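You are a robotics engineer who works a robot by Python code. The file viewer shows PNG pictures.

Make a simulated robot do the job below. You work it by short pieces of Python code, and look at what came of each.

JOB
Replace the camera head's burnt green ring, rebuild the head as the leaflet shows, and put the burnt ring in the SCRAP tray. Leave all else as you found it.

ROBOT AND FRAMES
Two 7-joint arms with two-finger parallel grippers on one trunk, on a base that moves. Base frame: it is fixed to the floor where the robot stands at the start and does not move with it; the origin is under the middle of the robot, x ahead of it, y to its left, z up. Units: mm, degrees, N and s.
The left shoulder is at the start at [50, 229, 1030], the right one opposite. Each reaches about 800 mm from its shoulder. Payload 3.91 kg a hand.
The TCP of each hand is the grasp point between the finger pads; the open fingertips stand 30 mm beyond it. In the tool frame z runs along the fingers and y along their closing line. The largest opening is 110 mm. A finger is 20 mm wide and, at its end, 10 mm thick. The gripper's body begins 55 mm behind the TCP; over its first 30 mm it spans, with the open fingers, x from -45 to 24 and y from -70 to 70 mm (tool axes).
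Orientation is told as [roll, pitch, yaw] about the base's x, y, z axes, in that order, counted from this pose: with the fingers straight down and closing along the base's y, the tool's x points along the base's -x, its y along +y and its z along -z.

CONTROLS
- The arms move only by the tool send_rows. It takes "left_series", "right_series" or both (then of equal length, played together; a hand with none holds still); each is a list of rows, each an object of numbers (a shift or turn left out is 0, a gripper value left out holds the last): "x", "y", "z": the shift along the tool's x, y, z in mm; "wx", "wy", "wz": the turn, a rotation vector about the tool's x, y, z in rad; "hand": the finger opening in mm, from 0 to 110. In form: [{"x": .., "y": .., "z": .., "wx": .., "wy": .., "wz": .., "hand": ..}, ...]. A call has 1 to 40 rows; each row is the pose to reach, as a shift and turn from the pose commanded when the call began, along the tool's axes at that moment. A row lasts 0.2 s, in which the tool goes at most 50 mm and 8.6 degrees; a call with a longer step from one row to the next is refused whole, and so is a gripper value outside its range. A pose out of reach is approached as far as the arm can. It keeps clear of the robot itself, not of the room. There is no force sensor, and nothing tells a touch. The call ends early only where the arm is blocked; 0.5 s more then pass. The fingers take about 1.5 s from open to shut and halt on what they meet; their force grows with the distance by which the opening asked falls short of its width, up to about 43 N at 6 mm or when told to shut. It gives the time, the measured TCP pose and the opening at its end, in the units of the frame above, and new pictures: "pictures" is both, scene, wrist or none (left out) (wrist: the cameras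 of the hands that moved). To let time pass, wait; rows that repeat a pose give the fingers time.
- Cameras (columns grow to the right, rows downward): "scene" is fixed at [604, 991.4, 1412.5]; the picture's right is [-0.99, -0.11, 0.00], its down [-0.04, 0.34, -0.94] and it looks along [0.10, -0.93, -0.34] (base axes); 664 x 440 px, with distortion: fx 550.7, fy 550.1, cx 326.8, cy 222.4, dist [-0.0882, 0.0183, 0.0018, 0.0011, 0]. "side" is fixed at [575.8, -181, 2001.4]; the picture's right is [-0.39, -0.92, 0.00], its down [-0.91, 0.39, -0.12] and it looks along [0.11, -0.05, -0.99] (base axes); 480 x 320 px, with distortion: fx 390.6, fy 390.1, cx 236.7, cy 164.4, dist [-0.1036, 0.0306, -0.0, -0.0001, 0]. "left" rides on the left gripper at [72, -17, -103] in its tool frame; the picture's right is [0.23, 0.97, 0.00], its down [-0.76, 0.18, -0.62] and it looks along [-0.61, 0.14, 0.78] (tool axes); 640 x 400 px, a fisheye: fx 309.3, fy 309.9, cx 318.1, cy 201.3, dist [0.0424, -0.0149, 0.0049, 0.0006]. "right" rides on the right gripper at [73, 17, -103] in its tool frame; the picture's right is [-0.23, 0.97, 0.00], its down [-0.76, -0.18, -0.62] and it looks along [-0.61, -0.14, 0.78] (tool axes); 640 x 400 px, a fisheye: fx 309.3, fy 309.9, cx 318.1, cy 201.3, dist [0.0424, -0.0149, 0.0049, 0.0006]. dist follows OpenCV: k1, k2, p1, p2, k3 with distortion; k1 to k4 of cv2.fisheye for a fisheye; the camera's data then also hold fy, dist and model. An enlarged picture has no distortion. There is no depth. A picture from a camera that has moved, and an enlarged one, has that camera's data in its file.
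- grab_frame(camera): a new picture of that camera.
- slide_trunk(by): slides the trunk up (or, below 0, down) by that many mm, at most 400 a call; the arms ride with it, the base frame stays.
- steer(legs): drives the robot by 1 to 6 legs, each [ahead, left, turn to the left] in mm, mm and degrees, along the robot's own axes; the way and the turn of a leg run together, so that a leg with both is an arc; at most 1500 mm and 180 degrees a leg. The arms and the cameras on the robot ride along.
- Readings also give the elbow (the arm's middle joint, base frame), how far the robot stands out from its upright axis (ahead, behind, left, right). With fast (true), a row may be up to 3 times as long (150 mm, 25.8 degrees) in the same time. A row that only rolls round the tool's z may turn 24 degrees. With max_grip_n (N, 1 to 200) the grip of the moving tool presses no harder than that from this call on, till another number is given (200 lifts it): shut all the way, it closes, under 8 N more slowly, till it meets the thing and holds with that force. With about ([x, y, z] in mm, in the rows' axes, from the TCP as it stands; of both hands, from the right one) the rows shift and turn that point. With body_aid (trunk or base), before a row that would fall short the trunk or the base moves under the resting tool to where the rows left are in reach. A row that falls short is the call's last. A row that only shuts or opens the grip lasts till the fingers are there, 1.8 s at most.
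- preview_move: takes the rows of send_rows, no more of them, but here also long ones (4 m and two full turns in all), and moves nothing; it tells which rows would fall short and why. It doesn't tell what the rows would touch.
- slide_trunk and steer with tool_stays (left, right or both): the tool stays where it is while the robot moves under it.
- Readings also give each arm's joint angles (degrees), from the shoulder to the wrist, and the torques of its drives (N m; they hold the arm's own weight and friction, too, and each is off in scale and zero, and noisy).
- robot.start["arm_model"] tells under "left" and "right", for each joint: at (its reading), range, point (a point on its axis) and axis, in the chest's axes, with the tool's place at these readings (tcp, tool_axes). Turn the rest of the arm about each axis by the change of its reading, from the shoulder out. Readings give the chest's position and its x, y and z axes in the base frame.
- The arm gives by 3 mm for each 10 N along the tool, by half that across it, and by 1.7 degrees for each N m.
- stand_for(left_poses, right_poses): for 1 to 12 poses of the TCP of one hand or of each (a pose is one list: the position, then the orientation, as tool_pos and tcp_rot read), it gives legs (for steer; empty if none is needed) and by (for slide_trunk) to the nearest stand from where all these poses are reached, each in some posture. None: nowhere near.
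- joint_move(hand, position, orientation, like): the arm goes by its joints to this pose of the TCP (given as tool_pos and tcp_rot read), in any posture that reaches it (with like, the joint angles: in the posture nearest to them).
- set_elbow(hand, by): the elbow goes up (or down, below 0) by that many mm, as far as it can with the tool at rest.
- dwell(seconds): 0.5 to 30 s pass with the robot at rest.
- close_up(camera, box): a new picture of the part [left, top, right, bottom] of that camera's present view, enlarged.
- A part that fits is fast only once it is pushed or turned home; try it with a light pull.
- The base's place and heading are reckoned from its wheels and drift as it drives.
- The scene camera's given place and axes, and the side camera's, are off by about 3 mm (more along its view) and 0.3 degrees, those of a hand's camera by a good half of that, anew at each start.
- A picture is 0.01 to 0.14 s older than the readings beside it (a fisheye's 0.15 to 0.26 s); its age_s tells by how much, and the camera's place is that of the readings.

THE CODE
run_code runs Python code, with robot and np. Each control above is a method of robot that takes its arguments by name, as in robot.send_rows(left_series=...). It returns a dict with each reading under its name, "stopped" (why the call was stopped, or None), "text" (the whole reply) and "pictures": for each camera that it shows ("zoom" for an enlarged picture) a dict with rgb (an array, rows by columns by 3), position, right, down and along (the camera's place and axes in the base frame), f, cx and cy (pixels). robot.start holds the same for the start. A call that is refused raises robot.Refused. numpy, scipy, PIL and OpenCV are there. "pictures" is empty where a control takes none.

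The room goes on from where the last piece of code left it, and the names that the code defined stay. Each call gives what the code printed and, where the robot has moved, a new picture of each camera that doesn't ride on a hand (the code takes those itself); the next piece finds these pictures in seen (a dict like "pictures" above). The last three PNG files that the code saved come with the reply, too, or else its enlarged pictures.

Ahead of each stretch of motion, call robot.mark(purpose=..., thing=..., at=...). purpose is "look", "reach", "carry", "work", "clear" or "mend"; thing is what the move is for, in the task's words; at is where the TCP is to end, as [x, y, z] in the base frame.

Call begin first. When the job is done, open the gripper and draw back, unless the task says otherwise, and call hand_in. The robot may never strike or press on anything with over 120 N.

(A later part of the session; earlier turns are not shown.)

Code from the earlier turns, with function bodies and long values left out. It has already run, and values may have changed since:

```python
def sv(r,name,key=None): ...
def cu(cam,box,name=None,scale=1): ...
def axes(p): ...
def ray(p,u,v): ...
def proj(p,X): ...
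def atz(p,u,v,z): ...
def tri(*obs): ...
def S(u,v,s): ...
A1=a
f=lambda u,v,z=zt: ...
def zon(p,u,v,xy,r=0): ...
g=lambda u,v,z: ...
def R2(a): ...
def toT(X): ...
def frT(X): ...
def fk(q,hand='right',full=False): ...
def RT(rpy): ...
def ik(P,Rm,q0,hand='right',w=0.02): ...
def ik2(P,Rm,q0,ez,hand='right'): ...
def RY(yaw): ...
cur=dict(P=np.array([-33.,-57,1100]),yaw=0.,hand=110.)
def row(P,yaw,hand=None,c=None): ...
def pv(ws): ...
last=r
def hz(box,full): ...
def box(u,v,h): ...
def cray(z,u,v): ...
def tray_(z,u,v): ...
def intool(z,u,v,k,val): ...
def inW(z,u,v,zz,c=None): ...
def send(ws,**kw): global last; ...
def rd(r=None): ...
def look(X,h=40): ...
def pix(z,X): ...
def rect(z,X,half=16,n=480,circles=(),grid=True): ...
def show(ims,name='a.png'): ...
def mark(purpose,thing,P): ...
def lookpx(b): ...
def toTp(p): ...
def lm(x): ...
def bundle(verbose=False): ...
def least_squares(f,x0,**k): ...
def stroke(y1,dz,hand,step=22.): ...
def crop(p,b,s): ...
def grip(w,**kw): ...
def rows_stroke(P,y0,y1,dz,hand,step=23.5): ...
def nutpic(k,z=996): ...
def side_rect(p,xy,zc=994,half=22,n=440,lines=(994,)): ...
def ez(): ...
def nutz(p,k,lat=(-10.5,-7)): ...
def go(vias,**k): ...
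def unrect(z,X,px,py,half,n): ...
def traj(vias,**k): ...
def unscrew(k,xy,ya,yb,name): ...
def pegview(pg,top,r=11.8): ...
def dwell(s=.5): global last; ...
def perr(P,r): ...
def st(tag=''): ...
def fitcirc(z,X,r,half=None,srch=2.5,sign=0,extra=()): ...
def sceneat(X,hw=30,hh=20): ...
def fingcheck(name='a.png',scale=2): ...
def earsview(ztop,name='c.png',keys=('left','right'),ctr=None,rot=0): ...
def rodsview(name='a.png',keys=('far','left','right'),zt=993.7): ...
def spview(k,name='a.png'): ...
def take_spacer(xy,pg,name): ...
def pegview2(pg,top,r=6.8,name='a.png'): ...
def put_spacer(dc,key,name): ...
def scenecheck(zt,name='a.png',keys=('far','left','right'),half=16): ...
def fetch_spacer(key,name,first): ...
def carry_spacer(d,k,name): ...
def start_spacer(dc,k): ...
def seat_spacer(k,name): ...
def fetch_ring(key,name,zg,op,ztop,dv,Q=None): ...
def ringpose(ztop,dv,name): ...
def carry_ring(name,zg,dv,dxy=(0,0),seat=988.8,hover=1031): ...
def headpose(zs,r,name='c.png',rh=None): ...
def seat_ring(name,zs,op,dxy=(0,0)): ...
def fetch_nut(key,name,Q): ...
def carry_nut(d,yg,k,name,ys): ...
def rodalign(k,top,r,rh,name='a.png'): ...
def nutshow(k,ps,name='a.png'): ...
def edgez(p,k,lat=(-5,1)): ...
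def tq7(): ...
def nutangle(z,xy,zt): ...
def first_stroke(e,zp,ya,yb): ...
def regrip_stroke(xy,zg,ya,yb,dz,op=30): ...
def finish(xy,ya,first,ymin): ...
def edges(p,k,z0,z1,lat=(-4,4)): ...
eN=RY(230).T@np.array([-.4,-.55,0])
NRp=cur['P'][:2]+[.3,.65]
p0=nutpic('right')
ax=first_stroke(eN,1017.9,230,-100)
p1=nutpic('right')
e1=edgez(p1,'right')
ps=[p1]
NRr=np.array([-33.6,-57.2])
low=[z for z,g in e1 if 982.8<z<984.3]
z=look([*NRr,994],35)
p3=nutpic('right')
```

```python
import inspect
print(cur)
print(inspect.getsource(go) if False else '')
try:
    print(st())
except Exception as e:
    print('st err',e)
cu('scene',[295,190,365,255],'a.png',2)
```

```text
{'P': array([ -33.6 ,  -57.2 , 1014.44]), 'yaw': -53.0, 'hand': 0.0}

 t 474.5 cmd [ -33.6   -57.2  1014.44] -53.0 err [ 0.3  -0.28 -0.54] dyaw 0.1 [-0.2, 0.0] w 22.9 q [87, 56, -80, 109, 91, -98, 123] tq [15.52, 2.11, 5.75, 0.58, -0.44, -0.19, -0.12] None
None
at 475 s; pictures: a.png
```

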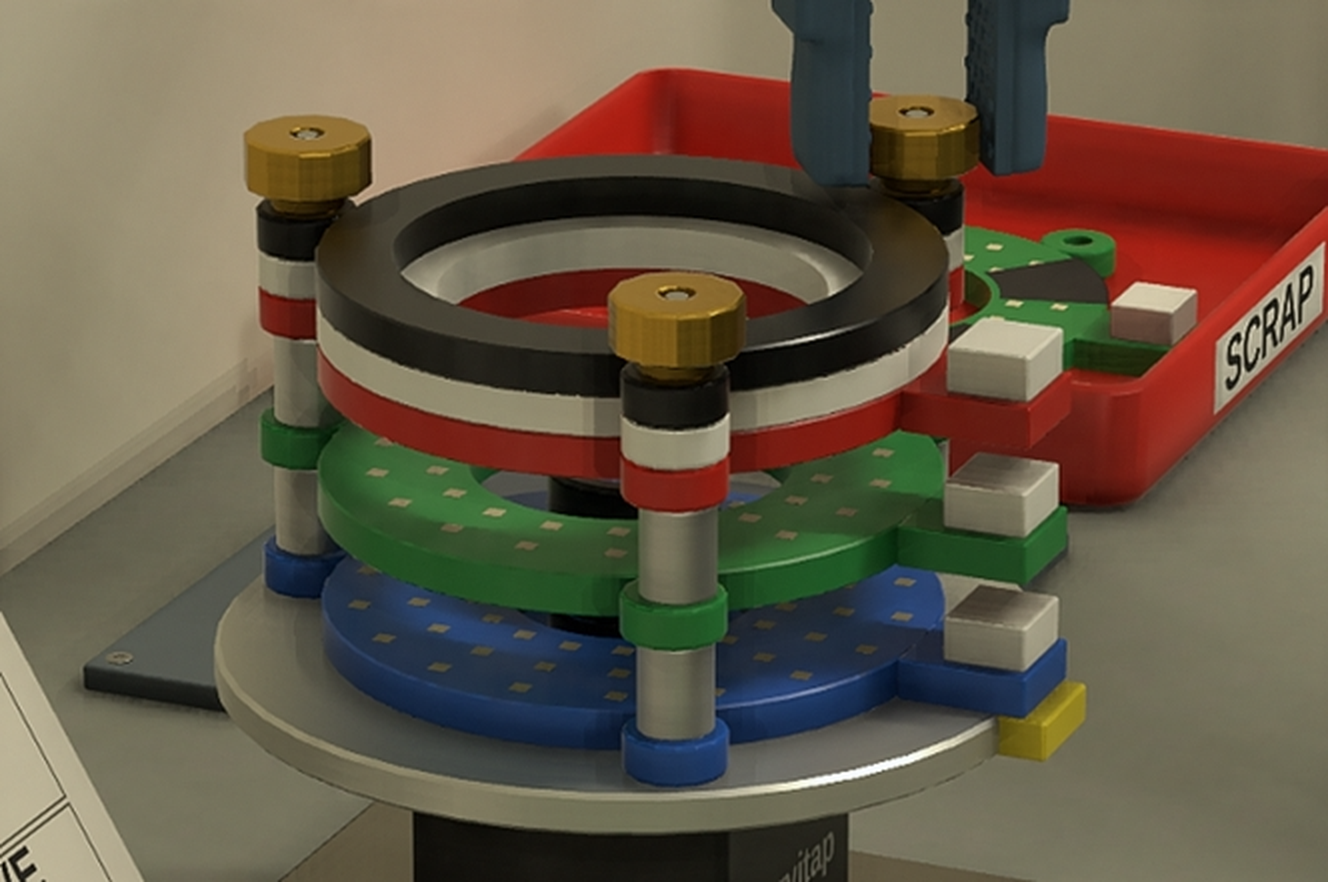

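```python
from PIL import Image
r=robot.grab_frame(camera='scene')
im=r['pictures']['scene']['rgb']
Image.fromarray(im).resize((1328,880)).save('full.png')
try:
    a=A1['rgb'] if isinstance(A1,dict) else A1
    Image.fromarray(a).resize((a.shape[1]*2,a.shape[0]*2)).save('start.png')
except Exception as e: print(e)
cu('scene',[225,205,315,295],'leaf.png',2)
```

```text
at 475 s; pictures: full.png, start.png, leaf.png
```

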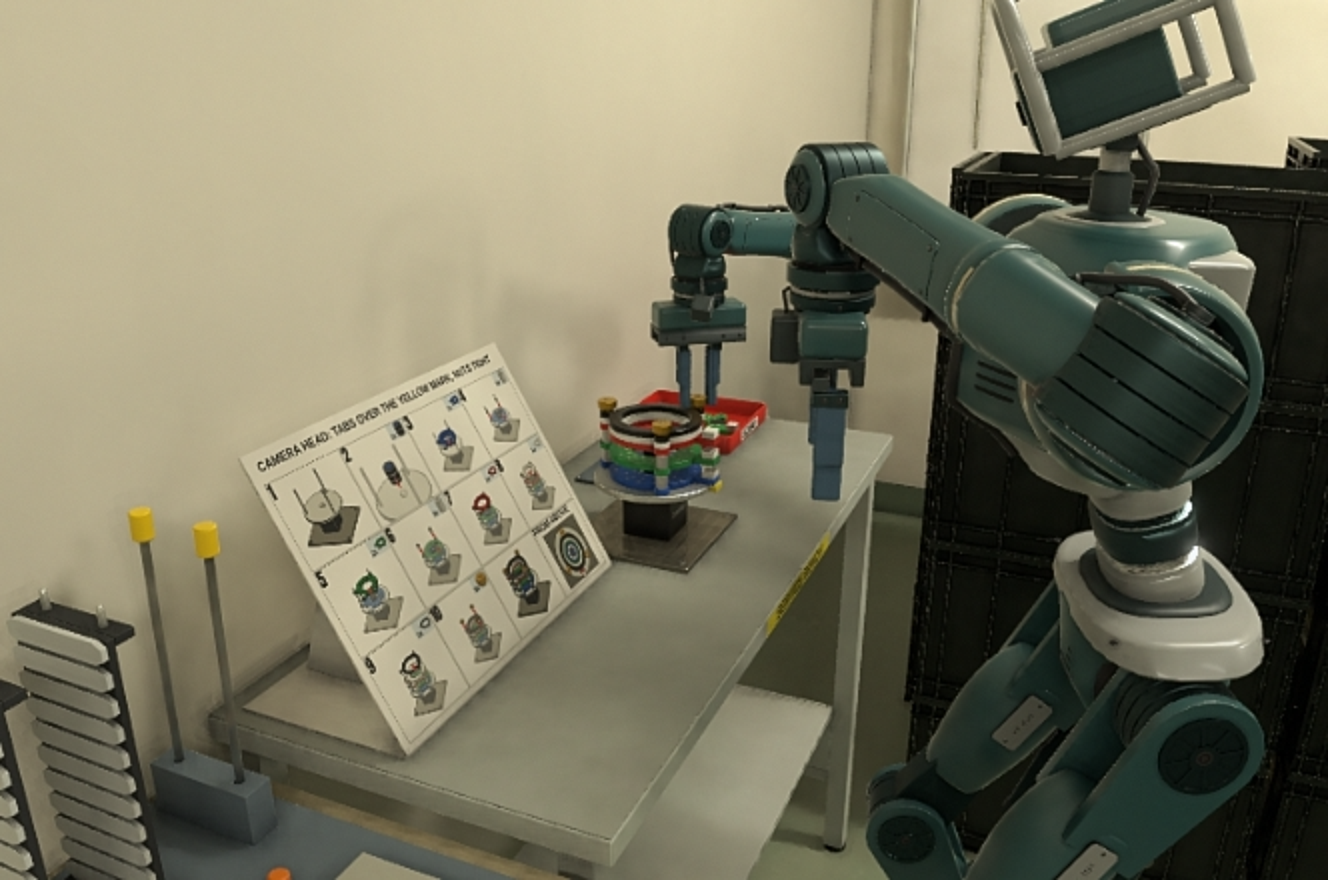

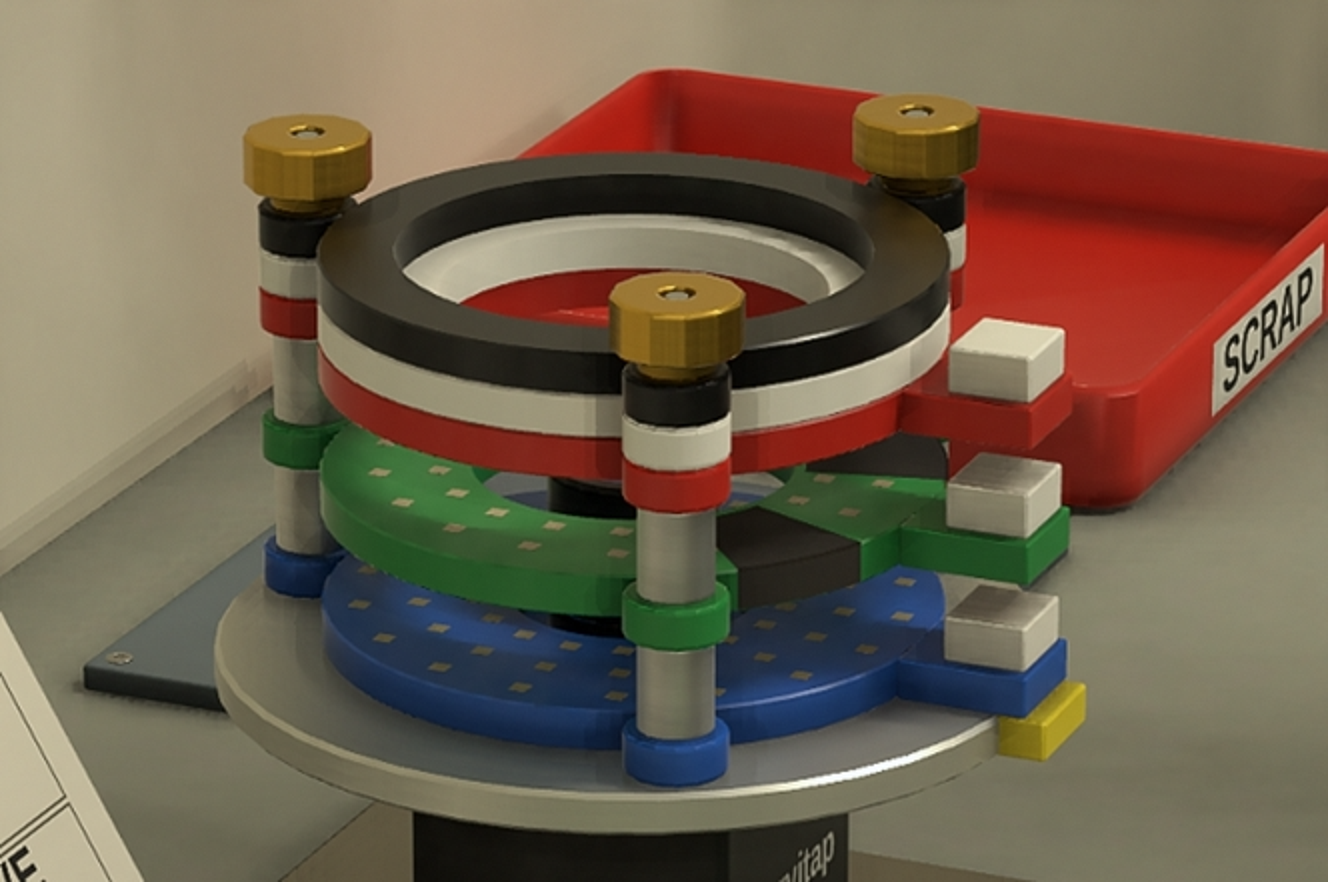

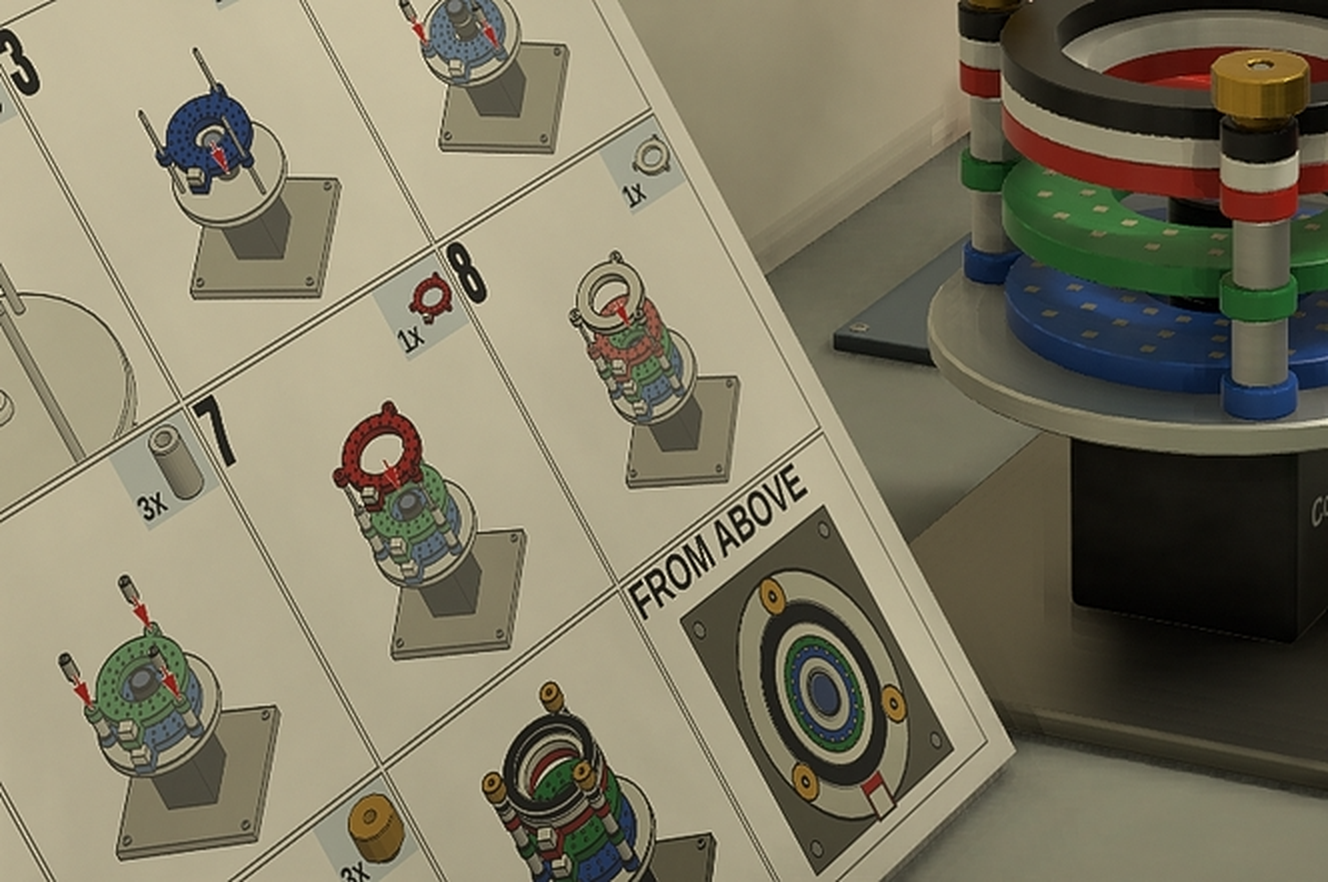

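```python
mark('clear','right nut',[-170,-130,1100])
grip(31)
go([[-33.6,-57.2,1060,-53,40],[-170,-130,1100,-20,80]],wmax=8)
st()
cu('scene',[295,190,365,255],'a.png',2)
cu('side',[210,60,420,180],'b.png',2)
```

```text
t 478.3 cmd [-170. -130. 1100.] -20.0 err [-0.79  1.    0.  ] dyaw -0.0 [0.2, 0.0] w 79.7 q [94, 76, -66, 136, 112, -108, 101] tq [6.55, -0.1, 3.58, -0.29, 0.07, 0.04, -0.15] None
at 478 s; pictures: scene, side, a.png, b.png
```

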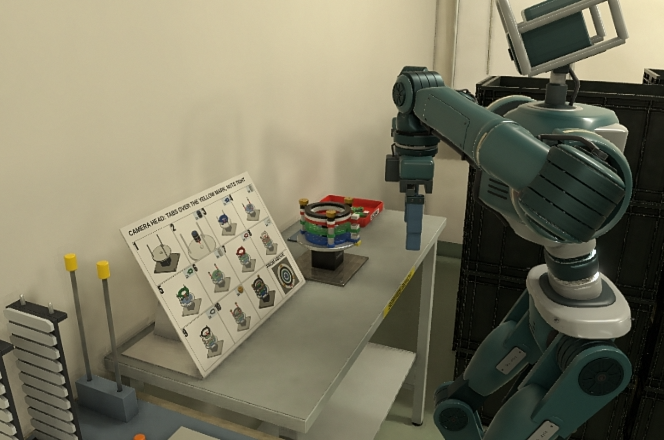

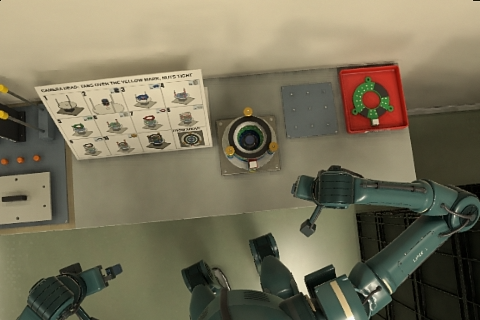

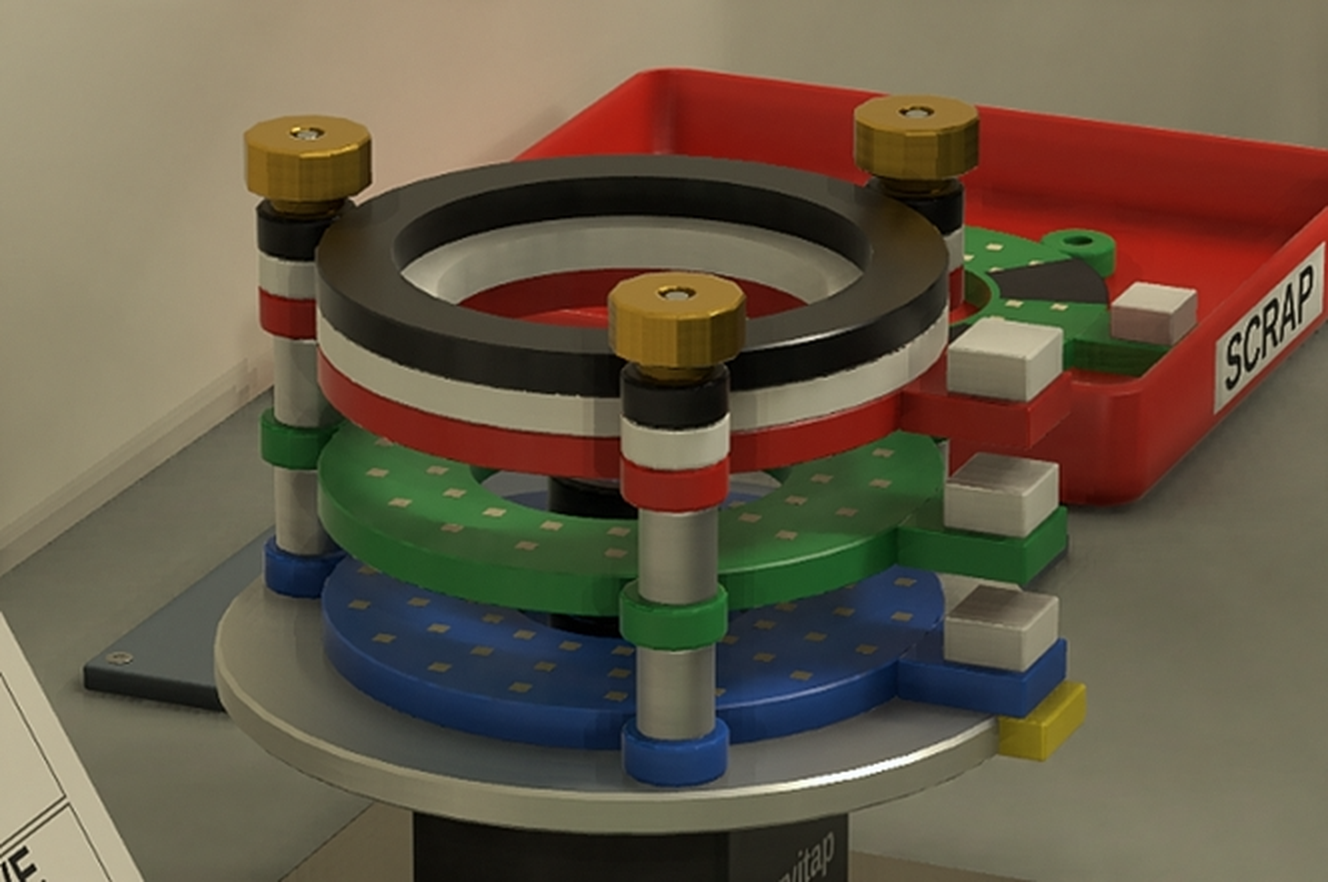

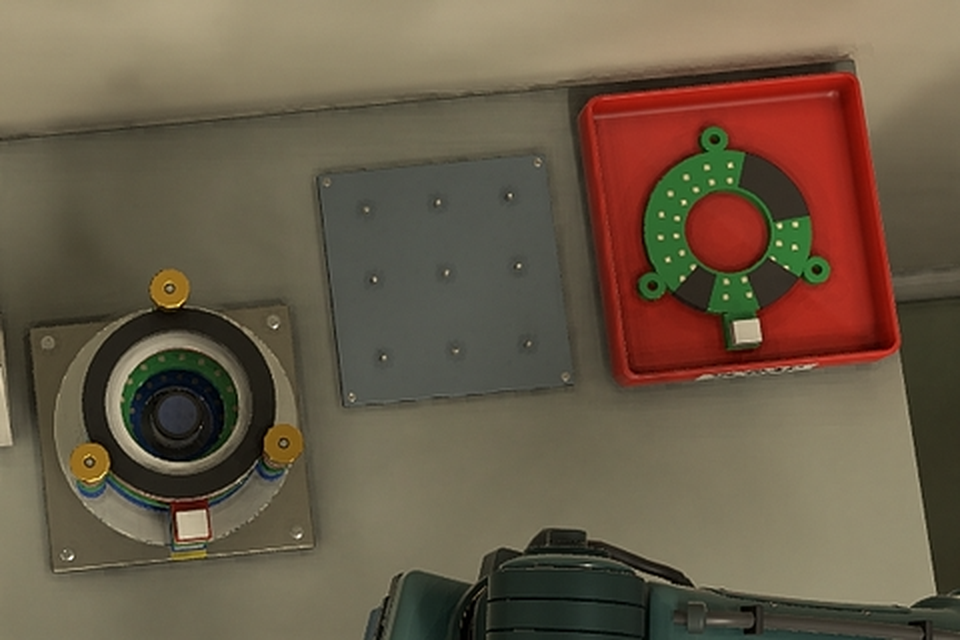

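Request:
hand_in()

```text
Handed in.
```

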